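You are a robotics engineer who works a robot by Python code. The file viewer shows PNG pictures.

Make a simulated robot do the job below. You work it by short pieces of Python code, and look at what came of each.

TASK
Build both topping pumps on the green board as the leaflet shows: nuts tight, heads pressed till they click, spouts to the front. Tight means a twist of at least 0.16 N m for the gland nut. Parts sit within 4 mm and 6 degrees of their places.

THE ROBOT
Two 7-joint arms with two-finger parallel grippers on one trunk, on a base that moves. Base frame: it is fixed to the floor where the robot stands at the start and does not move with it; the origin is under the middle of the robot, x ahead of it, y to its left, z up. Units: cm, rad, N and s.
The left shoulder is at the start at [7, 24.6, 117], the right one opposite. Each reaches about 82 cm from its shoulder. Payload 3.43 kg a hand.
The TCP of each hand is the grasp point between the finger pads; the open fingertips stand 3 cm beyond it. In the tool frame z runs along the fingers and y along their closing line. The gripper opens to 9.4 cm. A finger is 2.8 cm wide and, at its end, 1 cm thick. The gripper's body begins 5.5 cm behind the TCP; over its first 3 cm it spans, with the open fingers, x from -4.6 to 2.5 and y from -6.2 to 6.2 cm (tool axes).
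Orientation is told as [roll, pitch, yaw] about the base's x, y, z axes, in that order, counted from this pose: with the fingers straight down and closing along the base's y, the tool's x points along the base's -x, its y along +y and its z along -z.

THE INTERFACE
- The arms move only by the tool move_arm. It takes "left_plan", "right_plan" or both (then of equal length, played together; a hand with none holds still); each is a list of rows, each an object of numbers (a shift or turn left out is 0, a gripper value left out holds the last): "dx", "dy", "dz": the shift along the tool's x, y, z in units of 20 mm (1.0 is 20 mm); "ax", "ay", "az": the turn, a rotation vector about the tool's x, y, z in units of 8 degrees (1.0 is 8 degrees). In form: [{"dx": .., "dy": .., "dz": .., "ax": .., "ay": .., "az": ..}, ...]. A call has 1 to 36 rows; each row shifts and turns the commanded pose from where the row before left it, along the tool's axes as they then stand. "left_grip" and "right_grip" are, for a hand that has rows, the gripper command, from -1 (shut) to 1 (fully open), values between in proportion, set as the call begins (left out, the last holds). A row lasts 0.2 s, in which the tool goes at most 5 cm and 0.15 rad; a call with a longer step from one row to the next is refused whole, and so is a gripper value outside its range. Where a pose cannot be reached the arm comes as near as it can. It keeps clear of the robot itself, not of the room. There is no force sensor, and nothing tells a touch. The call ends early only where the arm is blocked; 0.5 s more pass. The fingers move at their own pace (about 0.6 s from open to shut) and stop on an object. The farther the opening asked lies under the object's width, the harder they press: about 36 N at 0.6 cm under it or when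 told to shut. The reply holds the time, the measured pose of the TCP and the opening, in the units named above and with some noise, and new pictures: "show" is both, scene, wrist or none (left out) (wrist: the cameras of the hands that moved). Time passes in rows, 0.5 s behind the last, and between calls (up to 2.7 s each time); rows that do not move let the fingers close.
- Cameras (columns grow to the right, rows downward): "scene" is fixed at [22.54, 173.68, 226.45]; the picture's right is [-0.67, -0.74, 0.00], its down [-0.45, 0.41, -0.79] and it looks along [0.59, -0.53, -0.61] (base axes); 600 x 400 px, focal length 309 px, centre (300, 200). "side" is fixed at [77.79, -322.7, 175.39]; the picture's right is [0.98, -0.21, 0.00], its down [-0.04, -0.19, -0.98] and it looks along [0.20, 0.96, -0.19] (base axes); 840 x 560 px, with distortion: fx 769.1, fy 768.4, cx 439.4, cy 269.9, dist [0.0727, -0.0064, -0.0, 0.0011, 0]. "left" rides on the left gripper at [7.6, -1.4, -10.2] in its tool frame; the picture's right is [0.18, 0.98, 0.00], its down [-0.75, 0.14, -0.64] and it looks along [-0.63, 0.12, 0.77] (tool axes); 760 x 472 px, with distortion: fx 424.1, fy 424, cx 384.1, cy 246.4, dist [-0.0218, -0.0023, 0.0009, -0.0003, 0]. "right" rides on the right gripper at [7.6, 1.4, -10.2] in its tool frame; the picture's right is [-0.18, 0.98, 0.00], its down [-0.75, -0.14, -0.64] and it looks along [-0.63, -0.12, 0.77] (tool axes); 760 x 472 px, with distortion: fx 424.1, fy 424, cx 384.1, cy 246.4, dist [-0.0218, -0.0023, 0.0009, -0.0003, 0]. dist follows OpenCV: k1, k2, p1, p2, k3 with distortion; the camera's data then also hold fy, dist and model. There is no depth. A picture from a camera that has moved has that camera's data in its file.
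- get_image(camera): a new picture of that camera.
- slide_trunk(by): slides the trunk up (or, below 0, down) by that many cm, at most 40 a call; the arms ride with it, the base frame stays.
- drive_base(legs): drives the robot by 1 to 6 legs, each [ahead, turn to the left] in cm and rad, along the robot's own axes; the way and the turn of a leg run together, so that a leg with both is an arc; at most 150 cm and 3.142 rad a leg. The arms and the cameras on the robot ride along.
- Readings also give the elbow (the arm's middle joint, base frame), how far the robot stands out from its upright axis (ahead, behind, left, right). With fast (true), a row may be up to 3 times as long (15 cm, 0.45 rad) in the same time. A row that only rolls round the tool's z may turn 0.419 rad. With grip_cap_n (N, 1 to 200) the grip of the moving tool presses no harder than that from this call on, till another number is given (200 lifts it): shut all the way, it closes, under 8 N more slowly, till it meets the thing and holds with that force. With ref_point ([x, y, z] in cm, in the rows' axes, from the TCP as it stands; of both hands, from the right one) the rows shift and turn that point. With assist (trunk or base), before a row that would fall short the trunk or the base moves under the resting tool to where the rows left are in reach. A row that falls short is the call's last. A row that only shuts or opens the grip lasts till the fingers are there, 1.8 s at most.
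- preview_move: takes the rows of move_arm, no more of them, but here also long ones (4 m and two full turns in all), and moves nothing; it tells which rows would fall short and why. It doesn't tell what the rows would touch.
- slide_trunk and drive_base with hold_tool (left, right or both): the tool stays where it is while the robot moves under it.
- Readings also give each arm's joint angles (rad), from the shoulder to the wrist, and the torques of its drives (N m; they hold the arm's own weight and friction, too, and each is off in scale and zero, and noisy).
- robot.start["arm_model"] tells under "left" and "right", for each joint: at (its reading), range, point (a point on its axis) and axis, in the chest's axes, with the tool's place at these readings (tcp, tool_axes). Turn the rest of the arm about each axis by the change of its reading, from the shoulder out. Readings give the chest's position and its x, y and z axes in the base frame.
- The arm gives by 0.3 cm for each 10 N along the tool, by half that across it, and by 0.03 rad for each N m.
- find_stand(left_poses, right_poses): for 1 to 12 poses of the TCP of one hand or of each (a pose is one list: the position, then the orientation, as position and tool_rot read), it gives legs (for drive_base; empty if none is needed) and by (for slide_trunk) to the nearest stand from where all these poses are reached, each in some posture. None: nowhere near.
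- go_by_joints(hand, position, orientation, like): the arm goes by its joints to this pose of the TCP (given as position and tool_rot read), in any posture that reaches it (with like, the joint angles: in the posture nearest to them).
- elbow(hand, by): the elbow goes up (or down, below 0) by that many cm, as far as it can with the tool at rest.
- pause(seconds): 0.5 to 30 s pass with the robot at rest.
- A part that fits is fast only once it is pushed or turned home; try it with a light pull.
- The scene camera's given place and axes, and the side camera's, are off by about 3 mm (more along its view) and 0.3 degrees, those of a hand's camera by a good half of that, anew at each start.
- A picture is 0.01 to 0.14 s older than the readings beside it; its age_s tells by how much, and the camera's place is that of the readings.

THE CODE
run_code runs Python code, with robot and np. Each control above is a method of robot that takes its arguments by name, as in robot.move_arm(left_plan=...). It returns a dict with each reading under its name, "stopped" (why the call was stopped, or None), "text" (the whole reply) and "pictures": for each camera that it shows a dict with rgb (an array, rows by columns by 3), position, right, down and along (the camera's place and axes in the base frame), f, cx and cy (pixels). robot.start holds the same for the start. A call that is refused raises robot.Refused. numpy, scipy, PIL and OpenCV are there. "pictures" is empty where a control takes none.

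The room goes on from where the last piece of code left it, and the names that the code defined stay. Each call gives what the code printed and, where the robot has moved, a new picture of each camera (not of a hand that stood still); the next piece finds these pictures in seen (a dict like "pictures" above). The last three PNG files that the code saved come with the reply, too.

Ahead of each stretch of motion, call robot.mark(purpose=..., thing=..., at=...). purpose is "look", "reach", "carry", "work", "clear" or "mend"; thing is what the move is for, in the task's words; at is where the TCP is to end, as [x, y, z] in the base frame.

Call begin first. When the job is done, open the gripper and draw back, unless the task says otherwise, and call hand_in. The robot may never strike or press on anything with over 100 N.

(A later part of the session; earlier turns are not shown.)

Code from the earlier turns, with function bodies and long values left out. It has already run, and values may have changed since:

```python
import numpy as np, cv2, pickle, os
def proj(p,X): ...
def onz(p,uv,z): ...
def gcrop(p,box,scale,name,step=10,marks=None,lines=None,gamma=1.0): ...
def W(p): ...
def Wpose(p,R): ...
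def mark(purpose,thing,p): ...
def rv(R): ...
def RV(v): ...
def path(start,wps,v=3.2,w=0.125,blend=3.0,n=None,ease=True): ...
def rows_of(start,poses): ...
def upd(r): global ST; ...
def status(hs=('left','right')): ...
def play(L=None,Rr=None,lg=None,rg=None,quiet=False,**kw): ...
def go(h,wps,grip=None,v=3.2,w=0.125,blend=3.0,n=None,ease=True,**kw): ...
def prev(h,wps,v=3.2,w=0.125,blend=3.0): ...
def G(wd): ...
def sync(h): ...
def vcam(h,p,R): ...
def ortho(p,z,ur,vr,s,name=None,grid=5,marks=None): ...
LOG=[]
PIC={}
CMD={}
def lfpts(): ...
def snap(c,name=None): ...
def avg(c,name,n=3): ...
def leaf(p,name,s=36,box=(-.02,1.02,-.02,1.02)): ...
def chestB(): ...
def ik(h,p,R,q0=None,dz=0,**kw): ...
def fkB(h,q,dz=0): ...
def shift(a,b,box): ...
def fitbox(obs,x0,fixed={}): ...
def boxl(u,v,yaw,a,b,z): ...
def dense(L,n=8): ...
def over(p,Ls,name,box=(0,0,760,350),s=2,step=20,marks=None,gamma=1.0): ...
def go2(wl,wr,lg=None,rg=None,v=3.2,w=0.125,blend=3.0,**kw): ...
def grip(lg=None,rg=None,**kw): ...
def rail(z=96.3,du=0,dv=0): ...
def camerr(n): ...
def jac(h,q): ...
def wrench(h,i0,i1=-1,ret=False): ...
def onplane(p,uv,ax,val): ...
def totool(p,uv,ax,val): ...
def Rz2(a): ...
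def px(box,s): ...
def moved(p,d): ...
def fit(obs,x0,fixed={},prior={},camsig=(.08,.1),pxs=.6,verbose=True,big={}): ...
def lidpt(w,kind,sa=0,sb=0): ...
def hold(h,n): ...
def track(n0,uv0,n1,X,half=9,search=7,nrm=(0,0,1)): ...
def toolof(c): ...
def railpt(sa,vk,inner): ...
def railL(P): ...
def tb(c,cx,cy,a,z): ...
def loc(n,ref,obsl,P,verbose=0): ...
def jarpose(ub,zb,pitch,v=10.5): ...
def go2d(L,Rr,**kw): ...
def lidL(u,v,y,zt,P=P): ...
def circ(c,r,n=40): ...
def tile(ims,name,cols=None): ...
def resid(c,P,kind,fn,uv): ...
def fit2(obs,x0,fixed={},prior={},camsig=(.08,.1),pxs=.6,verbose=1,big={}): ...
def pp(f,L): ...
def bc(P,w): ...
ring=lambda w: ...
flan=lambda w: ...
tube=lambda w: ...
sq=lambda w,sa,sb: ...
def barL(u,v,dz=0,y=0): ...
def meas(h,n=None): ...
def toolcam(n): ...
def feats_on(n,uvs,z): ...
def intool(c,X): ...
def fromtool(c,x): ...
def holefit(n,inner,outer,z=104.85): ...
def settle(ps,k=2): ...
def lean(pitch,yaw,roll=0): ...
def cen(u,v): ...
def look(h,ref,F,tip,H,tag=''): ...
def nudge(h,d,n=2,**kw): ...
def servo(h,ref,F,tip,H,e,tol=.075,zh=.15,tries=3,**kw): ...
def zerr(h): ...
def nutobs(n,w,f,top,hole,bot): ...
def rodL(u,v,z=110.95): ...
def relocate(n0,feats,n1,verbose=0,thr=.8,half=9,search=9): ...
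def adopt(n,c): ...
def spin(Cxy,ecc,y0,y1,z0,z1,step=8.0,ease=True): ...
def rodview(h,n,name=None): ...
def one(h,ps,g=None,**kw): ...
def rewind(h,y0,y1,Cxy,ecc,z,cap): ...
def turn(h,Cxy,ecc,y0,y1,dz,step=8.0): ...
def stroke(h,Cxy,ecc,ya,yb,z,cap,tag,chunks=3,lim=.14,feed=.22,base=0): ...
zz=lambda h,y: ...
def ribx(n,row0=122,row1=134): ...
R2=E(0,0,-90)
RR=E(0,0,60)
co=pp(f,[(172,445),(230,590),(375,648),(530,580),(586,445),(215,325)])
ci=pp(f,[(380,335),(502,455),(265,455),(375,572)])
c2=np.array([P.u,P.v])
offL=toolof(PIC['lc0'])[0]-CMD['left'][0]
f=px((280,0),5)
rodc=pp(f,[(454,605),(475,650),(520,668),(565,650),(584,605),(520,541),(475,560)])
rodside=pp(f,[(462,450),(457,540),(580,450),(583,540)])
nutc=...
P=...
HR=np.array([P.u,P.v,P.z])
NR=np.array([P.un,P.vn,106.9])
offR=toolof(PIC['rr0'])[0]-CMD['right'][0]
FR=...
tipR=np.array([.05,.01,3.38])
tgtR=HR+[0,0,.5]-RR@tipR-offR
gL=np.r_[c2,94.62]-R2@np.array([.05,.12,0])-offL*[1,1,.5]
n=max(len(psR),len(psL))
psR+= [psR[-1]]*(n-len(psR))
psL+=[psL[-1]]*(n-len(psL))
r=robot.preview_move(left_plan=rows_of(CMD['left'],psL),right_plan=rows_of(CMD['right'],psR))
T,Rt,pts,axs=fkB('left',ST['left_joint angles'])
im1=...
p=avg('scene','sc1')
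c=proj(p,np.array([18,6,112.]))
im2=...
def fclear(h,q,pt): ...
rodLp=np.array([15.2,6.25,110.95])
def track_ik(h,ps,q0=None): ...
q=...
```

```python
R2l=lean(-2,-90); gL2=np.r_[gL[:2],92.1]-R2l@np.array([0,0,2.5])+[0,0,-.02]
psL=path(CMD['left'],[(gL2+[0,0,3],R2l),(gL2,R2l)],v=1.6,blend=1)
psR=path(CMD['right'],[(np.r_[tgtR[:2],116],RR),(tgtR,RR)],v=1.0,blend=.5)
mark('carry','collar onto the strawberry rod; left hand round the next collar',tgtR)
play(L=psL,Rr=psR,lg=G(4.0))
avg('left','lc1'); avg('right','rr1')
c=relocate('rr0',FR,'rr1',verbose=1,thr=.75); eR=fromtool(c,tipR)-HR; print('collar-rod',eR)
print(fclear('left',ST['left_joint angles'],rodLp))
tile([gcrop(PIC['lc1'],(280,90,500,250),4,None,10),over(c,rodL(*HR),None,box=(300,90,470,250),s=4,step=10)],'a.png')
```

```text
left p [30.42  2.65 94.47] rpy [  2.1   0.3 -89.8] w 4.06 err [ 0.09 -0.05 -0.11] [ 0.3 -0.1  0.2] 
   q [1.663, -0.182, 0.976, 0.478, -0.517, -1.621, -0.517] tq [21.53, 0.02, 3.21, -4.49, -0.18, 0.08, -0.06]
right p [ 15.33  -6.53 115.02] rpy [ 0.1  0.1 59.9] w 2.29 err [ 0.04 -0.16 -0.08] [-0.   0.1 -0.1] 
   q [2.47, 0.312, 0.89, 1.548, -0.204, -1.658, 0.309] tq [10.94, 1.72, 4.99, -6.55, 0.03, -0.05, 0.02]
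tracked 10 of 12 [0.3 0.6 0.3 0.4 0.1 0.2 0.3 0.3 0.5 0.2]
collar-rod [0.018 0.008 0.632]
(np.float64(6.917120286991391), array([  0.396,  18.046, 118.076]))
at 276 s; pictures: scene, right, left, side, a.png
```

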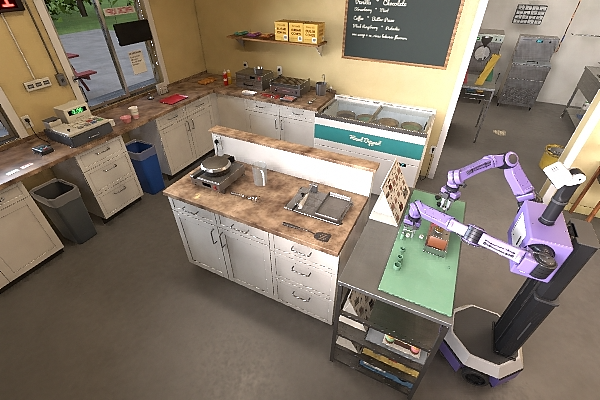

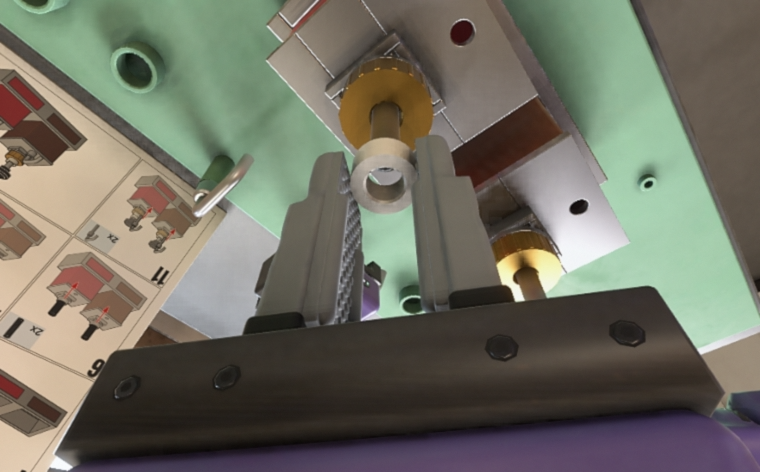

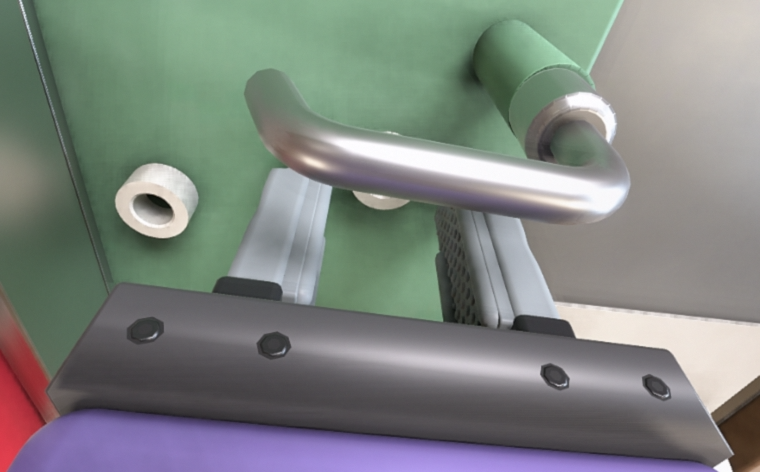

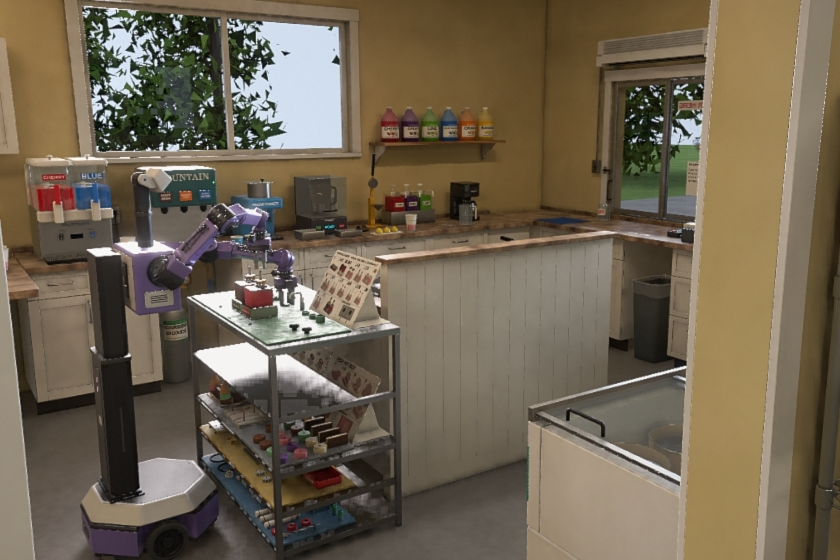

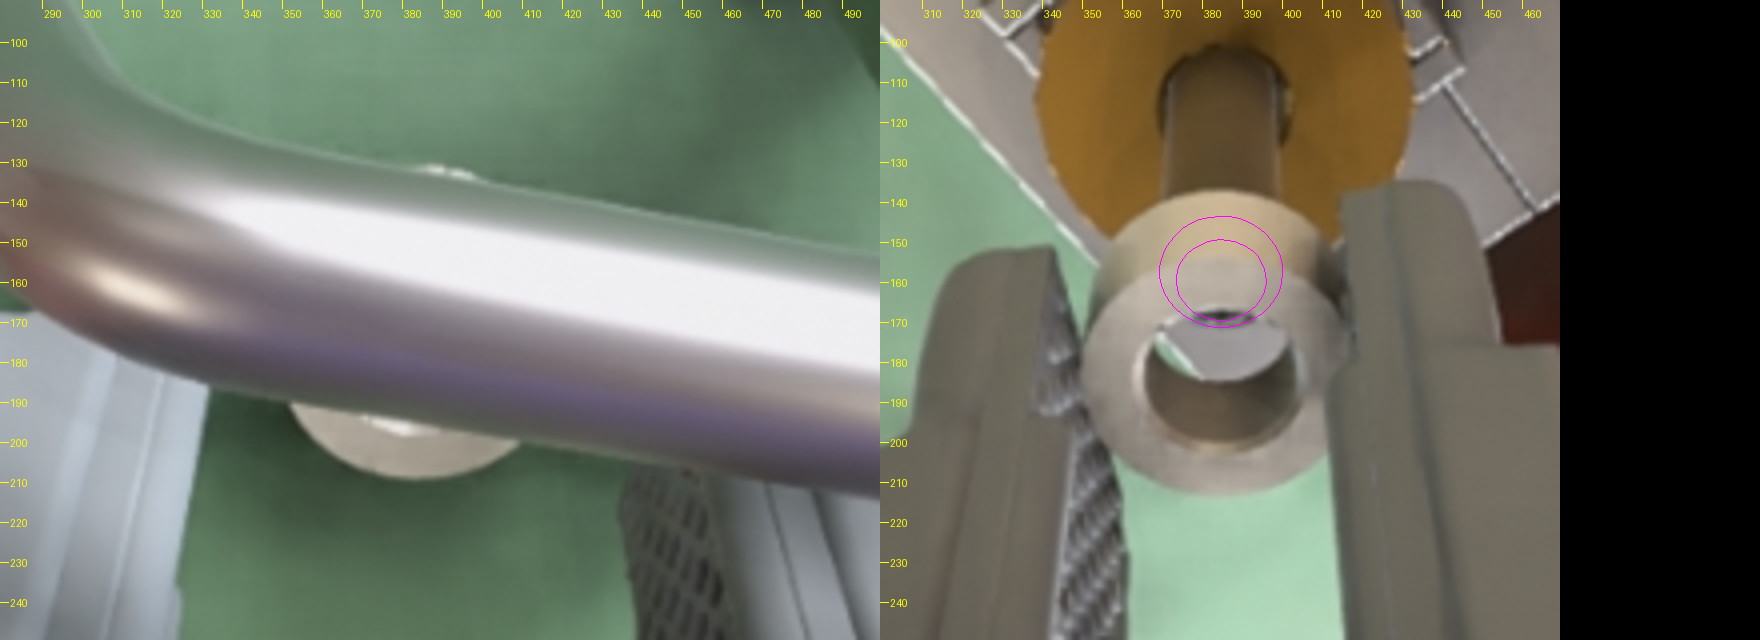

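```python
p0=CMD['right'][0].copy(); p1=p0+np.r_[(NR-HR)[:2]-eR[:2],-(eR[2]+HR[2]-106.9)+.03]
psR=path(CMD['right'],[(p0+[0,0,-1.3],RR),(p1,RR)],v=.8,blend=.5)
mark('carry','collar down the strawberry rod; left hand grips the next collar',p1)
i0=len(LOG)-1
play(L=[CMD['left']],Rr=psR,lg=-1)
avg('left','lc2'); avg('right','rr2'); wrench('right',i0); print(zerr('right'))
c=relocate('rr0',FR,'rr2',verbose=1,thr=.7); print('collar-nut',fromtool(c,tipR)-NR)
tile([gcrop(PIC['lc2'],(280,90,500,290),4,None,10),gcrop(PIC['rr2'],(300,90,470,290),4,None,10)],'a.png')
```

```text
left p [30.43  2.65 94.51] rpy [  2.1   0.3 -89.8] w 2.25 err [ 0.1  -0.05 -0.07] [ 0.3 -0.1  0.2] 
   q [1.66, -0.187, 0.976, 0.466, -0.513, -1.628, -0.518] tq [20.75, 0.17, 3.27, -5.2, -0.18, 0.1, -0.09]
right p [ 15.18  -6.24 110.44] rpy [ 0.1  0.1 59.9] w 2.29 err [-0.06  0.07  0.02] [-0.   0.1 -0.1] 
   q [2.409, 0.321, 0.876, 1.613, -0.316, -1.536, 0.3] tq [9.71, 1.79, 4.18, -4.83, -0.03, 0.04, -0.01]
right dtq [-1.23  0.07 -0.81  1.72 -0.06  0.09 -0.03] F [2.7 1.5 4.3] M [-0.36  0.63 -0.03]
[-0.017 -0.033  0.083]
tracked 8 of 12 [1.2 1.2 0.4 0.3 0.5 0.3 1.  0.2]
collar-nut [0.022 0.127 0.203]
at 277 s; pictures: scene, right, left, side, a.png
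```

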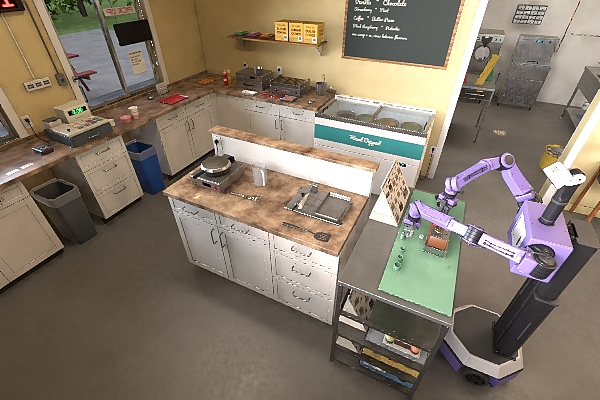

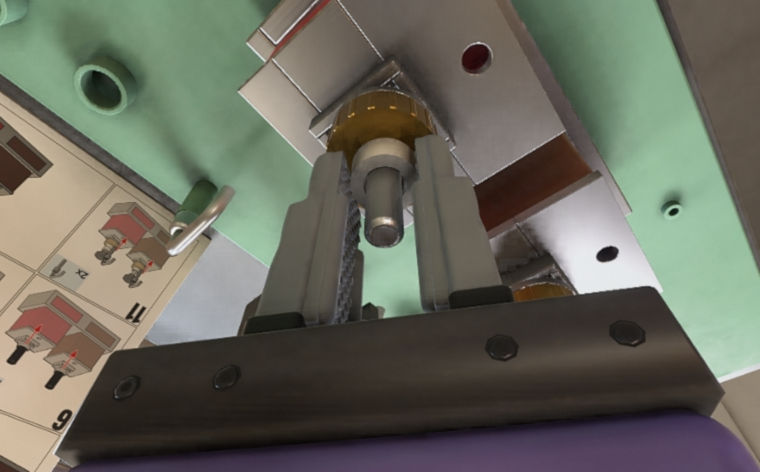

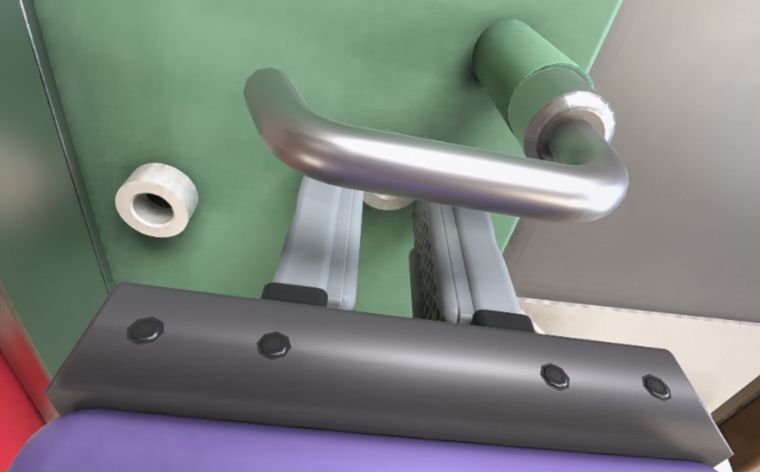

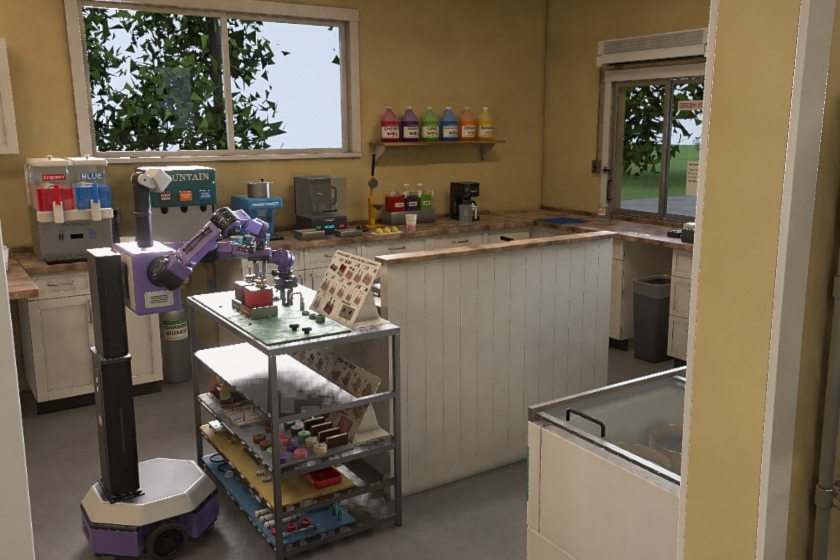

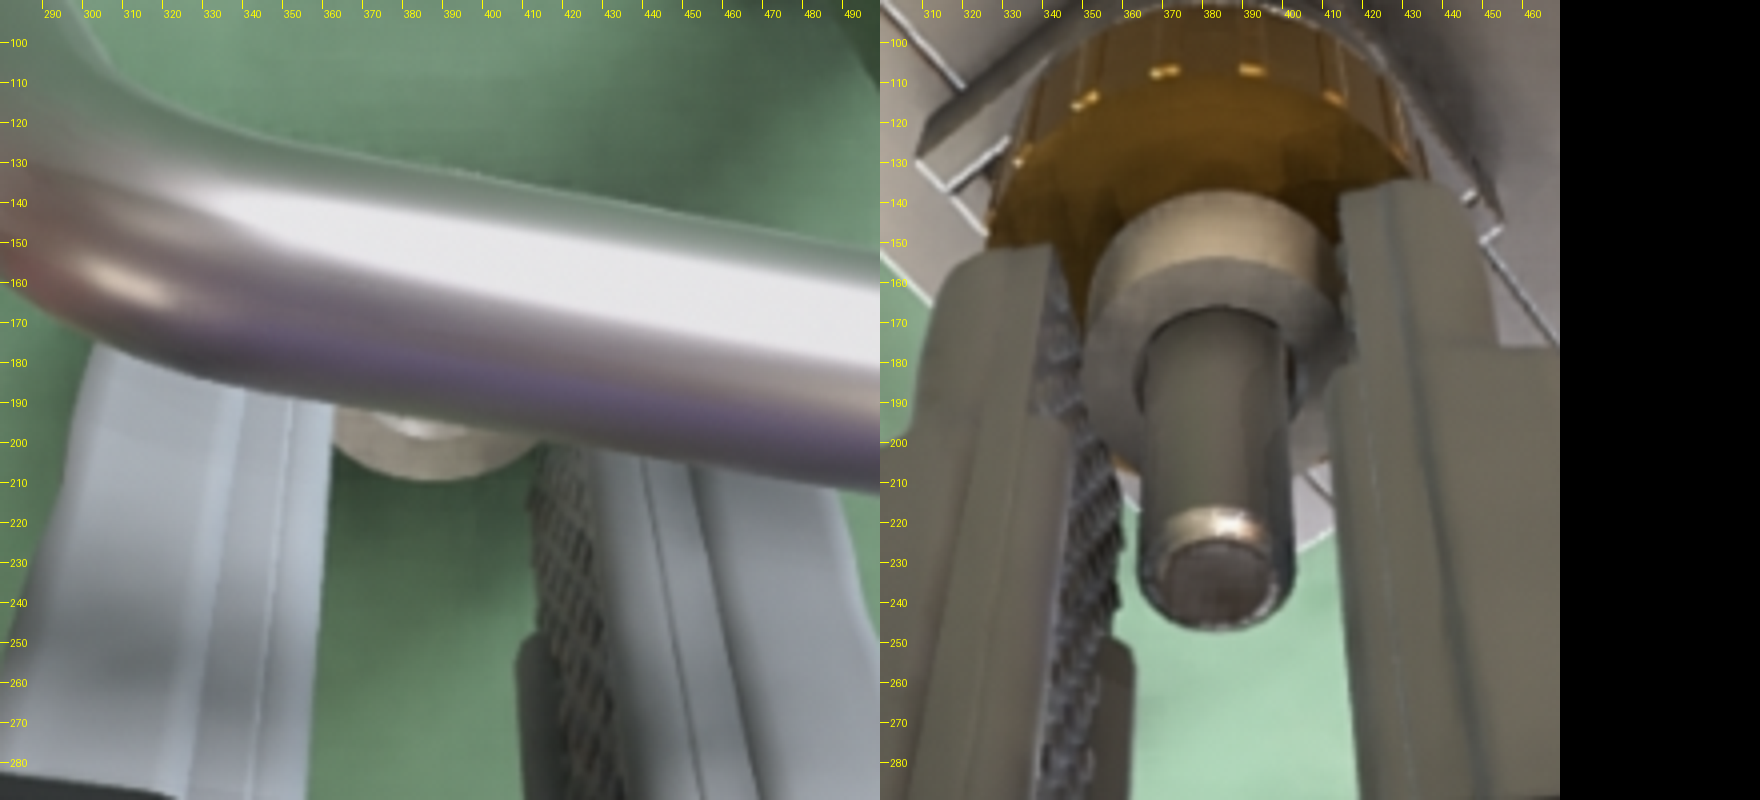

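```python
HA=np.array([16.9,-37.3]); HB=np.array([19.0,-45.0])
pR=CMD['right'][0]
psR=[CMD['right']]*2+path(CMD['right'],[(np.r_[pR[:2],116.3],RR),((16.2,-24,115),RR),(np.r_[HA,104.0],RR)],v=3.0,blend=[1.6,6])
pL=CMD['left'][0]; RLc=lean(-1,-90)
hovL=np.array([15.25,6.15,110.97+4.7])-RLc@np.array([.1,.12,3.3])
psL=path(CMD['left'],[(pL+[0,0,8],R2l),((23,4.6,119),RLc),(hovL,RLc)],v=2.6,blend=[4,5])
n=max(len(psR),len(psL)); print(len(psL),len(psR))
psR+= [psR[-1]]*(n-len(psR)); psL+=[psL[-1]]*(n-len(psL))
print(min(np.linalg.norm((a[0]-b[0])[:2]) for a,b in zip(psL,psR)))
t=robot.preview_move(left_plan=rows_of(CMD['left'],psL),right_plan=rows_of(CMD['right'],psR))['text'][:800]; print(t)
if 'every row' in t:
    mark('carry','collar to the chocolate rod; right hand on to a head',hovL)
    play(L=psL,Rr=psR,rg=G(6.4))
    avg('left','lr0'); avg('right','rh0'); meas('left','lr0'); meas('right','rh0')
    over(PIC['lr0'],rodL(15.25,6.15)+[circ((15.25,6.15,106.9),2.1)],'a.png',box=(280,0,500,220),s=5,step=10)
    gcrop(PIC['rh0'],(260,0,520,200),5,'b.png',10,gamma=.55)
```

```text
16 18
17.213048608851725
every row is in reach
left p [ 14.98   6.07 118.92] rpy [  1.2   0.1 -89.8] w 2.25 err [-0.09  0.02 -0.05] [ 0.1 -0.2  0.2] 
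   q [2.377, 0.295, 1.108, 1.429, -0.22, -1.862, -0.049] tq [15.41, 1.16, 6.25, -5.82, -0.17, 0.02, -0.09]
right p [ 16.81 -37.45 103.79] rpy [ 0.1  0.1 60. ] w 6.37 err [-0.09 -0.15 -0.21] [-0.   0.1 -0. ] 
   q [2.433, 1.045, 0.632, 1.665, -0.684, -1.676, -0.134] tq [9.55, -3.77, 6.83, -3.0, -0.05, 0.08, -0.02]
left read [-0.091  0.02  -0.047] fk [-0.047 -0.056  0.084] cam [-0.109  0.087  0.059]
right read [-0.087 -0.151 -0.21 ] fk [ 0.019 -0.14   0.023] cam [ 0.141 -0.002 -0.178]
at 281 s; pictures: scene, right, left, side, a.png, b.png
```

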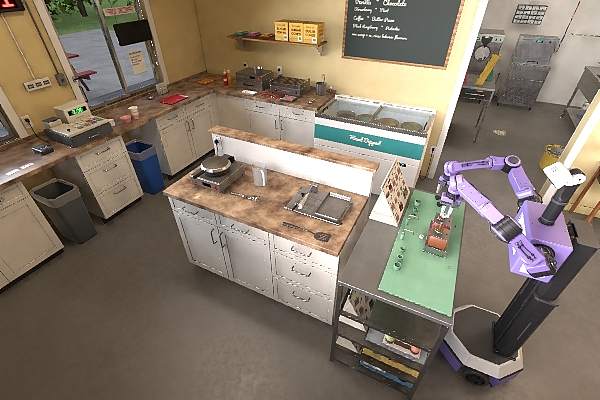

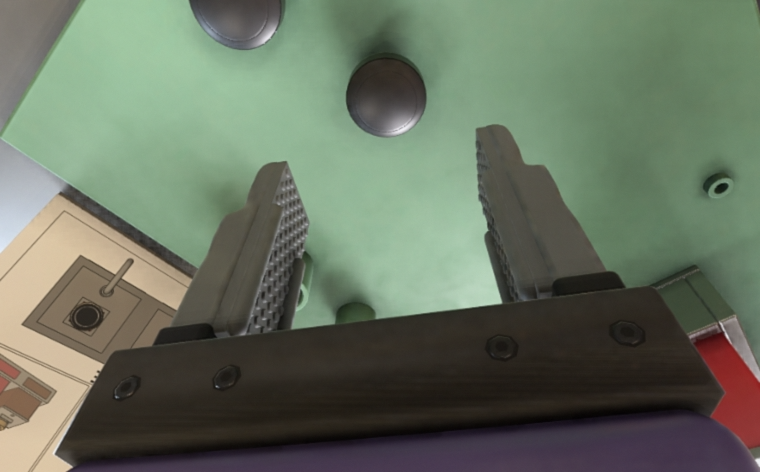

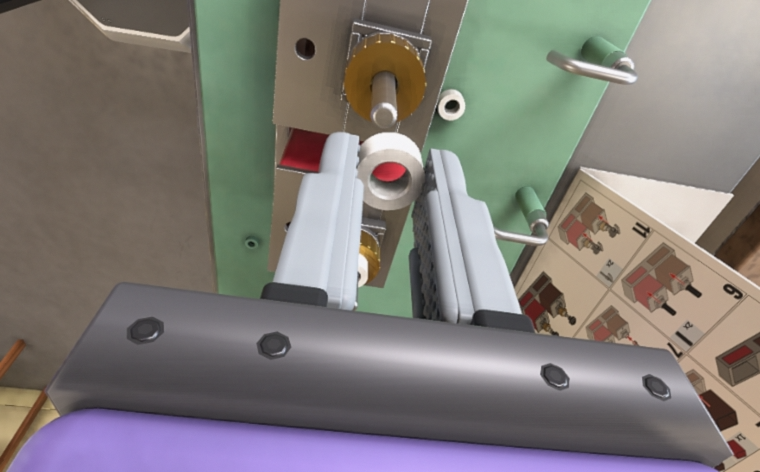

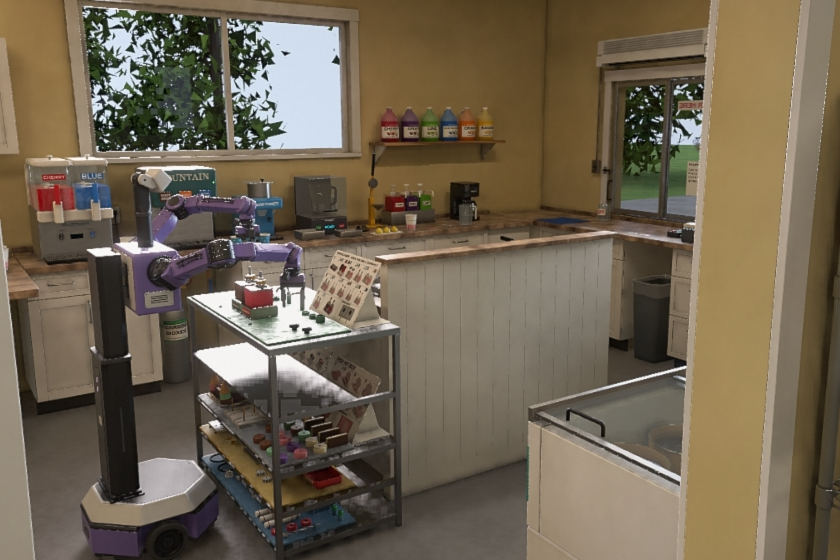

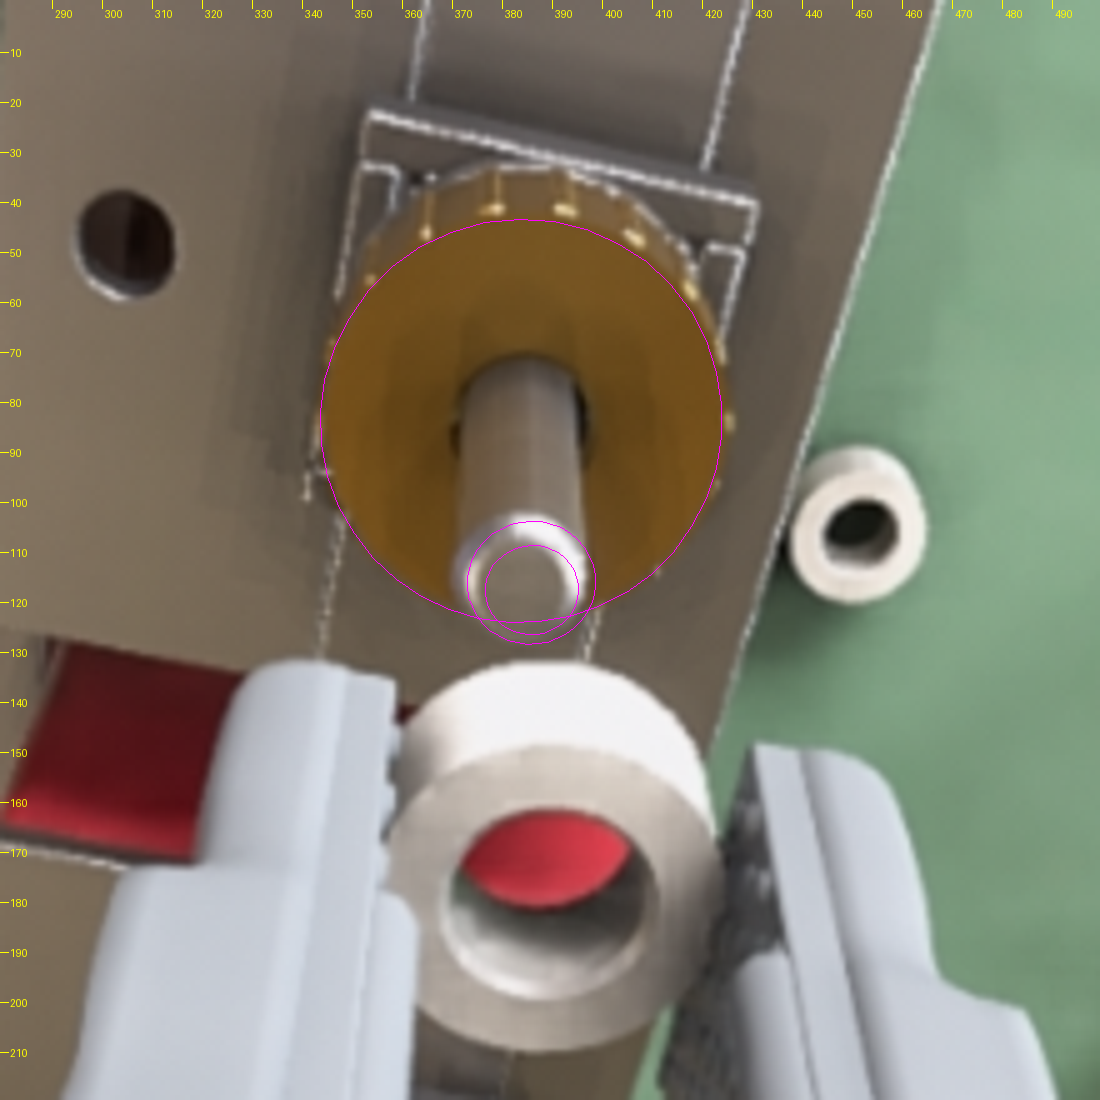

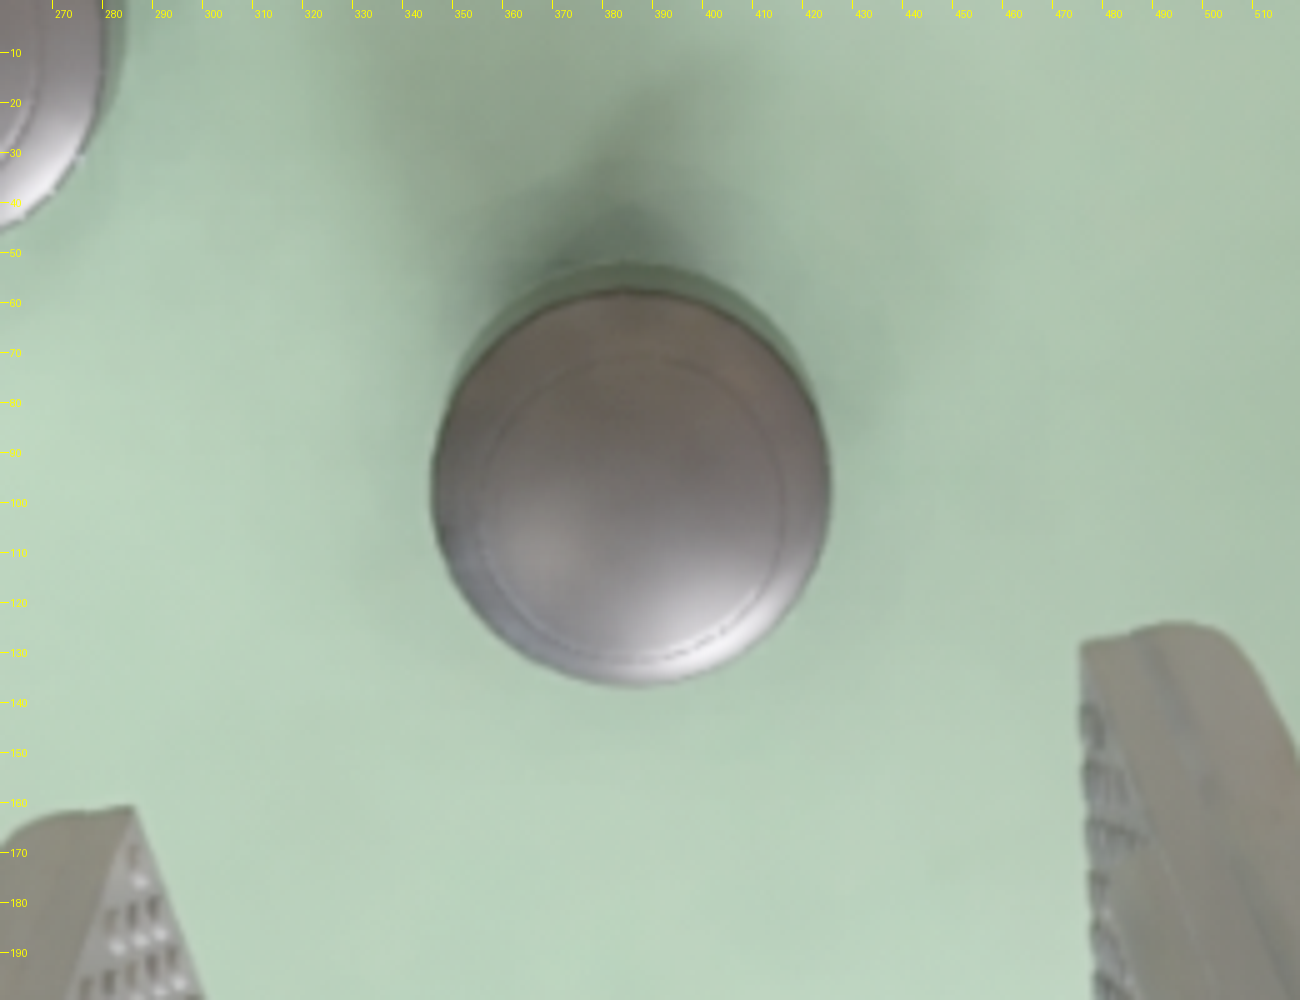

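```python
f=px((280,0),5)
rodc=pp(f,[(452,575),(470,615),(520,638),(570,615),(586,572),(525,512),(475,532)])
rodside=pp(f,[(461,420),(457,500),(577,420),(582,500)])
nutc=pp(f,[(493,208),(567,208),(635,238),(690,290),(722,350),(728,420),(716,486),(657,571),(426,233),(371,280),(324,471)])
P,C=fit2([('lr0','circ',lambda P:((P.u,P.v,P.z-.15),.58),rodc),('lr0','cyl',lambda P:((P.u,P.v,P.z),.58),rodside),('lr0','circ',lambda P:((P.un,P.vn,106.85),P.r),nutc)],dict(u=15,v=6.2,z=111,un=15,vn=6.2,r=2.1),prior=dict(z=(110.95,.08)),camsig=None)
HL=np.array([P.u,P.v,P.z]); NL=np.array([P.un,P.vn,106.9]); offL=toolof(PIC['lr0'])[0]-CMD['left'][0]
toolcam('lr0')
co=pp(f,[(390,850),(440,780),(555,744),(680,795),(720,880),(690,985),(545,1052),(440,1020)])
ci=pp(f,[(440,900),(550,806),(659,895),(545,999),(475,975),(625,970)])
cb=pp(f,[(550,660),(440,700),(660,703)])
P,C=fit2([('lr0T','circ',lambda P:((P.u,P.v,P.z),1.21),co),('lr0T','circ',lambda P:((P.u,P.v,P.z),P.r),ci),('lr0T','circ',lambda P:((P.u+P.du,P.v+P.dv,P.z-P.h),1.21),cb)],dict(u=0,v=0,z=-2.1,r=.7,h=1.15,du=0,dv=0),prior=dict(z=(-2.15,.07),du=(0,.02),dv=(0,.05)),camsig=None)
tipL=np.array([-P.u-P.du,P.v+P.dv,-P.z+P.h]); print(tipL)
FL=feats_on('lr0',[f(126,244),f(412,100),f(707,168),(274,124)],103.85)+feats_on('lr0',[f(372,114),f(757,204),f(365,168),f(743,250)],104.85)+feats_on('lr0',[f(857,535)],92.5)+feats_on('lr0',[(251,243)],92)
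print('collar1',onz(PIC['lr0'],f(857,537),92.5), 'lid hole',onz(PIC['lr0'],f(126,244),103.85))
print(sorted(PIC.keys())[:200])
p=avg('side','sd2',6); c=proj(p,np.array([18,-41,93.]))
im1=gcrop(p,(int(c[0])-22,int(c[1])-14,int(c[0])+22,int(c[1])+14),22,None,5)
im2=gcrop(PIC['rc0'],(650,0,760,110),6,None,10,gamma=.55)
tile([im1,im2],'a.png')
```

```text
u=15.15(0.01) v=6.22(0.04) z=110.98(0.08) un=15.27(0.01) vn=6.21(0.02) r=2.15(0.01)
max res px [1.2 1.4 0.5]
u=-0.20(0.05) v=0.16(0.01) z=-2.34(0.08) r=0.75(0.01) h=1.23(0.07) du=0.00(0.02) dv=0.00(0.02)
max res px [1.7 0.4 0.5]
[0.2   0.162 3.57 ]
collar1 [22.735  0.522 92.5  ] lid hole [ 10.748   6.401 103.85 ]
['al1', 'al2', 'al3', 'al4', 'al5', 'al6', 'ar1', 'ar2', 'ar3', 'ar4', 'ar5', 'bl1', 'bl2', 'bl2T', 'bl4', 'bl5', 'bl6', 'br1', 'br2', 'br2T', 'br3', 'br3T', 'br4', 'br5', 'br6', 'br7', 'br8', 'br9', 'jl', 'jl10', 'jl11', 'jl12', 'jl2', 'jl3', 'jl4', 'jl5', 'jl6', 'jl7', 'jl8', 'jl9', 'jr', 'jr2', 'jr3', 'jr4', 'jr5', 'jr6', 'lc0', 'lc1', 'lc2', 'le0', 'le0c', 'le1', 'le2', 'lf1', 'lf2', 'll1', 'll2', 'll3', 'll4', 'll5', 'll6', 'ln0', 'ln0T', 'ln1', 'ln2', 'lr0', 'lr0T', 'lr1', 'lr2', 'lr3', 'lr4', 'lr5', 'lr6', 'lt0', 'm0', 'm10', 'm11', 'm20', 'm21', 'm2a', 'm30', 'm31', 'm32', 'm3a', 'm40', 'm41', 'm4a', 'n0', 'n1', 'n2', 'n3', 'nl1', 'nl2', 'nl2T', 'nl3', 'nl3T', 'nr1', 'nr2', 'nr2T', 'nr3', 'nr3T', 'nr4', 'nr5', 'pl1', 'pl2', 'pl3', 'pl4', 'pl5', 'pl6', 'pr1', 'pr2', 'pr3', 'pr4', 'pr5', 'pr6', 'rc0', 'rc1', 'rc2', 'rc2T', 'rh0', 'ri0', 'ri1', 'rr0', 'rr1', 'rr2', 's0', 'sc0', 'sc0r', 'sc1', 'sc1r', 'sc2r', 'sc3r', 'sc4r0', 'sc4r1', 'sc4r2', 'sc5r0', 'sc5r1', 'sc5r2', 'sc5r2T', 'sc5ra', 'sc6r0', 'sc6ra', 'sd0', 'sd1', 'sd2', 'si0', 'sl1', 'sl2', 'sl3', 'sl4', 'sl5', 'sr1', 'sr2', 'sr3', 'sr4', 'sr5', 'sr6',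 'sr7', 'sr8', 't1', 't10', 't11', 't12', 't13', 't14', 't15', 't2', 't3', 't4', 't5', 't6', 't7', 't8', 't9']
at 281 s; pictures: a.png
```

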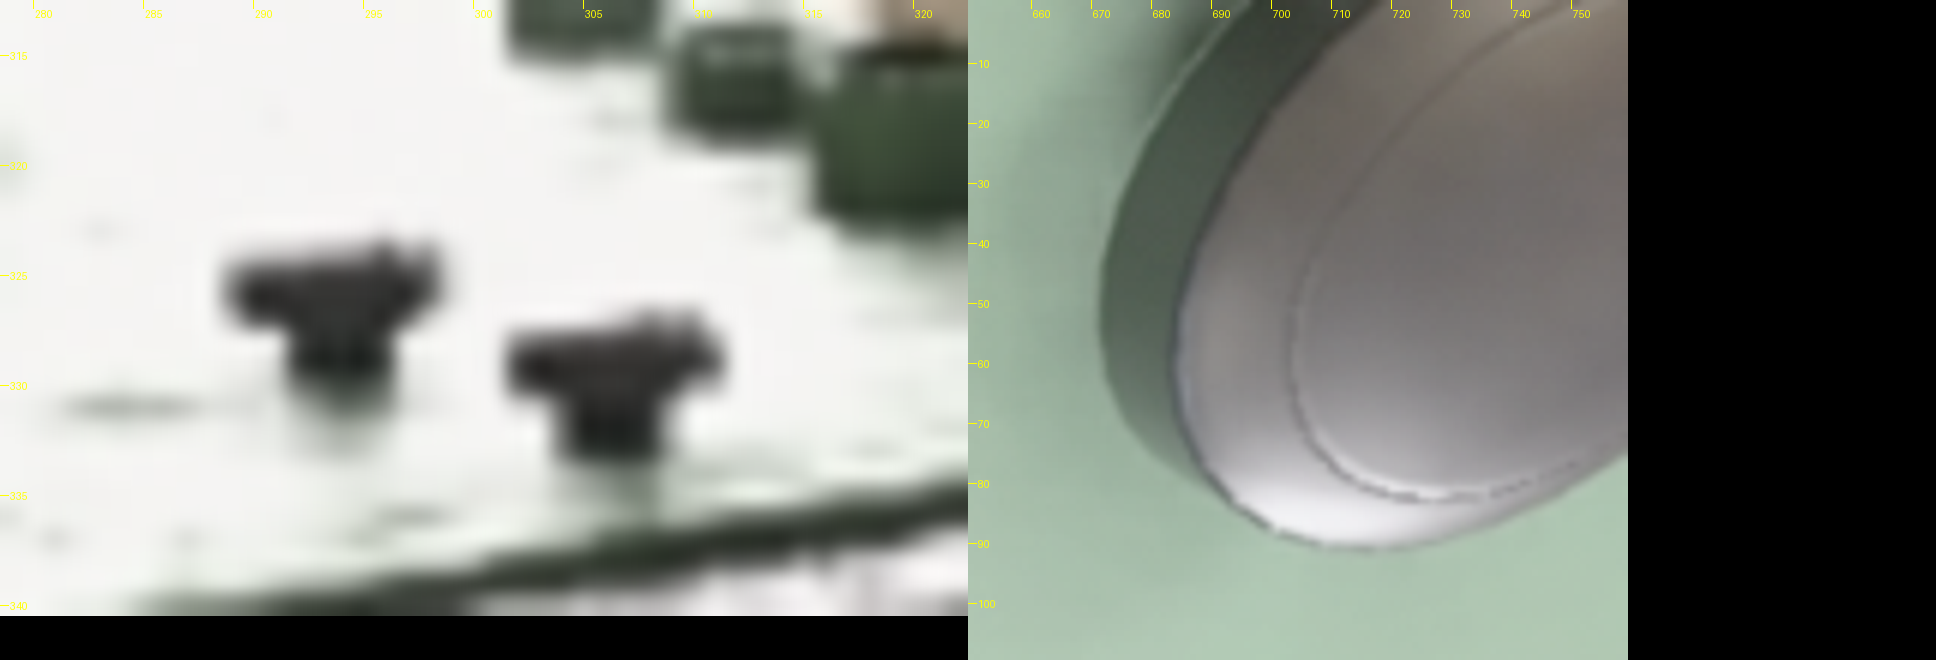

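```python
f=px((280,0),5)
co=pp(f,[(440,780),(555,744),(660,780),(660,1013),(545,1052),(440,1020)])
P,C=fit2([('lr0T','circ',lambda P:((P.u,P.v,P.z),P.R),co),('lr0T','circ',lambda P:((P.u,P.v,P.z),P.r),ci),('lr0T','circ',lambda P:((P.u+P.du,P.v+P.dv,P.z-P.h),P.R),cb)],dict(u=0,v=0,z=-2.1,r=.7,h=1.15,du=0,dv=0,R=1.2),prior=dict(z=(-2.1,.07),du=(0,.02),dv=(0,.05),R=(1.2,.02)),camsig=None)
tipL=np.array([-P.u-P.du,P.v+P.dv,-P.z+P.h]); print(tipL)
# heads
f=px((260,0),5); g0=px((650,0),6); g=lambda x,y:g0(x-968,y)
a_top=pp(f,[(630,290),(500,340),(431,490),(490,630),(630,688),(775,630),(832,490),(770,345)])
a_bot=pp(f,[(630,261),(530,290),(730,292)])
a_in=pp(f,[(630,356),(480,505),(630,661),(786,505)])
b_top=pp(g,[(1370,5),(1265,120),(1195,260),(1174,370),(1215,485),(1360,550),(1500,522),(1620,460)])
b_bot=pp(g,[(1245,5),(1150,130),(1103,260),(1100,330),(1130,420)])
b_in=pp(g,[(1500,35),(1350,180),(1292,350),(1330,460),(1430,500),(1560,470)])
f2=px((0,0),1)
gcrop(PIC['rh0'],(180,0,300,70),9,'a.png',10,gamma=.55)
```

```text
u=-0.33(0.04) v=0.13(0.01) z=-2.12(0.07) r=0.74(0.01) h=1.22(0.07) du=0.00(0.02) dv=0.00(0.02) R=1.18(0.01)
max res px [0.5 0.3 0.4]
[0.332 0.134 3.341]
at 281 s; pictures: a.png
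```

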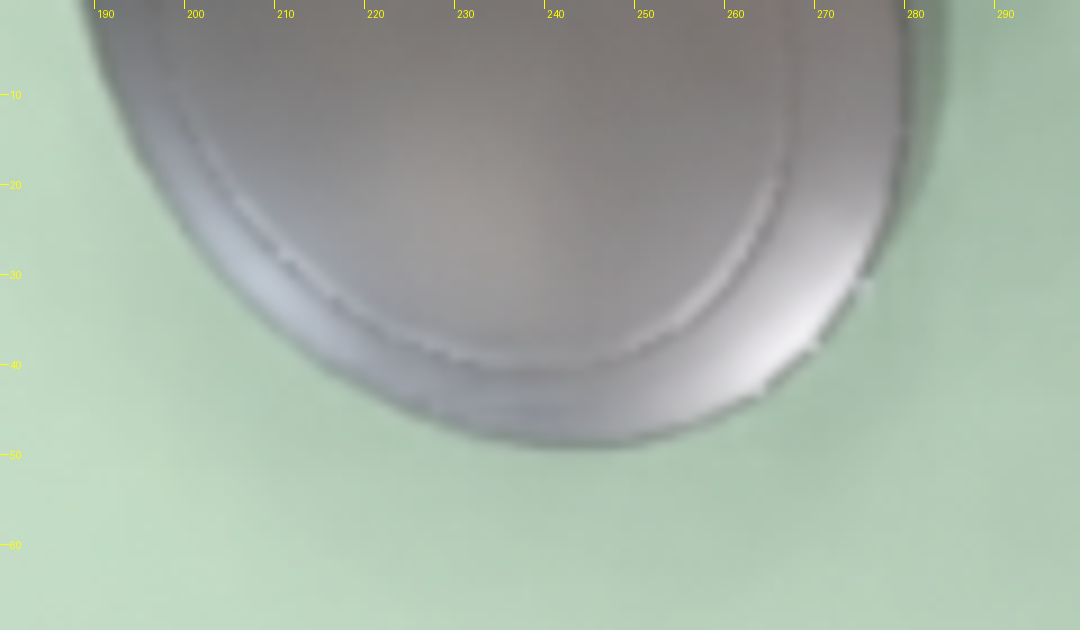

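```python
f=px((180,0),9)
b2_top=pp(f,[(82,5),(150,170),(270,330),(420,418),(580,451),(765,392),(865,285),(903,130),(903,20)])
b2_bot=pp(f,[(946,10),(943,100)])
b2_in=pp(f,[(165,30),(240,215),(380,330),(540,367),(680,332),(780,180),(792,40)])
obs=[]
for n,t,b,i,uu,vv in(('rh0',a_top,a_bot,a_in,'ua','va'),('rc0',b_top,b_bot,b_in,'ub','vb'),('rh0',b2_top,b2_bot,b2_in,'ub','vb')):
    obs+=[(n,'circ',(lambda uu,vv:lambda P:((getattr(P,uu),getattr(P,vv),P.z),P.R))(uu,vv),t),
          (n,'circ',(lambda uu,vv:lambda P:((getattr(P,uu),getattr(P,vv),P.zb),P.R))(uu,vv),b),
          (n,'circ',(lambda uu,vv:lambda P:((getattr(P,uu),getattr(P,vv),P.zi),P.r))(uu,vv),i)]
P,C=fit2(obs,dict(ua=16.9,va=-37.3,ub=19,vb=-45,z=93.5,zb=92.8,zi=93.8,R=2,r=1.5),camsig=(.06,.08))
HD=P
im=[]
over(PIC['sd2'],[circ((P.ua,P.va,P.z),P.R),circ((P.ua,P.va,P.zb),P.R),circ((P.ua,P.va,P.zi),P.r),circ((P.ua,P.va,91.35),1.0),circ((P.ub,P.vb,P.z),P.R),circ((P.ub,P.vb,P.zb),P.R),circ((P.ub,P.vb,P.zi),P.r),circ((P.ub,P.vb,91.35),1.0)],'a.png',box=(283,316,317,340),s=30,step=5)
for n in ('lf1','lf2','le2'):
    print(n,PIC[n]['cam'],PIC[n]['position'])
leaf(PIC['lf2'],'b.png',s=40)
```

```text
ua=17.88(4.94) va=-39.45(0.17) ub=19.15(4.94) vb=-43.96(0.10) z=101.78(0.25) zb=100.79(0.29) zi=102.10(0.25) R=1.16(0.03) r=0.90(0.02)
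max res px [ 1.3  2.8  1.6 50.9 10.7 44.1  1.   2.4  2.2]
lf1 right [ 11.18  -20.424 130.49 ]
lf2 right [ 15.619 -20.617 123.51 ]
le2 left [  6.562  35.925 137.6  ]
at 281 s; pictures: a.png, b.png
```

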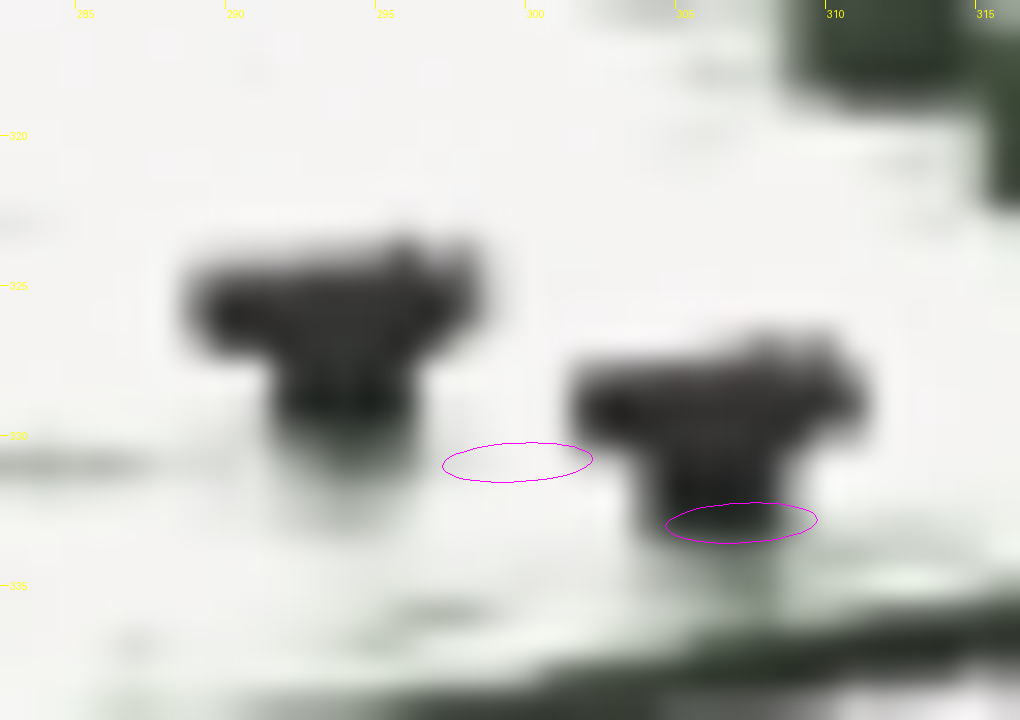

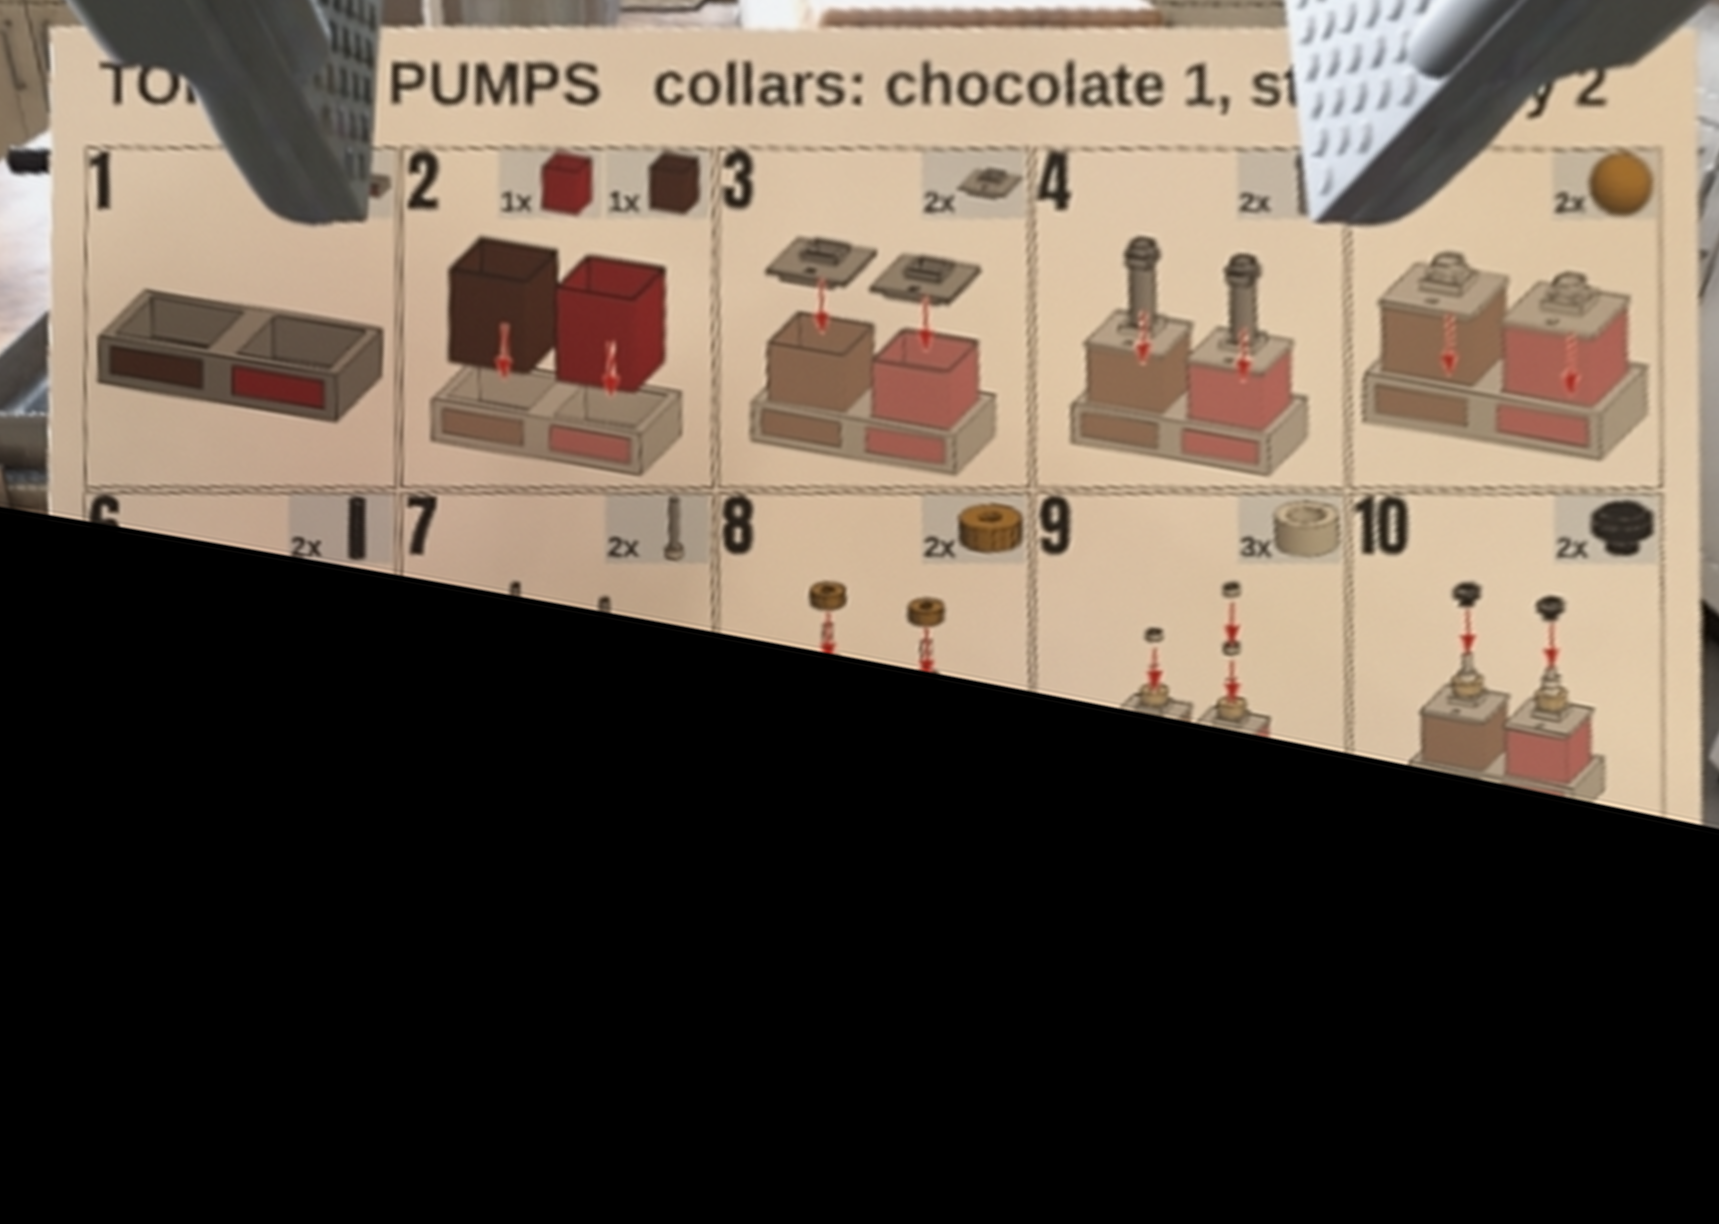

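```python
print(onz(PIC['rc0'],b_top,93.5)); print(onz(PIC['rh0'],b2_top,93.5)); print(onz(PIC['rh0'],a_top,93.5))
print(PIC['rc0']['position'],PIC['rh0']['position'])
```

```text
[[ 17.307 -39.109  93.5  ]
 [ 17.99  -38.857  93.5  ]
 [ 18.579 -38.296  93.5  ]
 [ 18.894 -37.688  93.5  ]
 [ 18.914 -36.745  93.5  ]
 [ 18.28  -35.65   93.5  ]
 [ 17.485 -35.237  93.5  ]
 [ 16.751 -35.165  93.5  ]]
[[ 20.567 -46.057  93.5  ]
 [ 20.937 -45.426  93.5  ]
 [ 21.11  -44.608  93.5  ]
 [ 20.887 -43.861  93.5  ]
 [ 20.404 -43.229  93.5  ]
 [ 19.474 -42.791  93.5  ]
 [ 18.709 -42.787  93.5  ]
 [ 18.034 -43.121  93.5  ]
 [ 17.671 -43.434  93.5  ]]
[[ 15.74  -38.734  93.5  ]
 [ 16.954 -39.187  93.5  ]
 [ 18.432 -38.581  93.5  ]
 [ 18.982 -37.144  93.5  ]
 [ 18.314 -35.728  93.5  ]
 [ 16.777 -35.247  93.5  ]
 [ 15.459 -36.025  93.5  ]
 [ 15.066 -37.504  93.5  ]]
[ 24.5   -48.891 110.45 ] [ 12.025 -43.183 114.02 ]
at 281 s; pictures: none, as the robot has not moved
```

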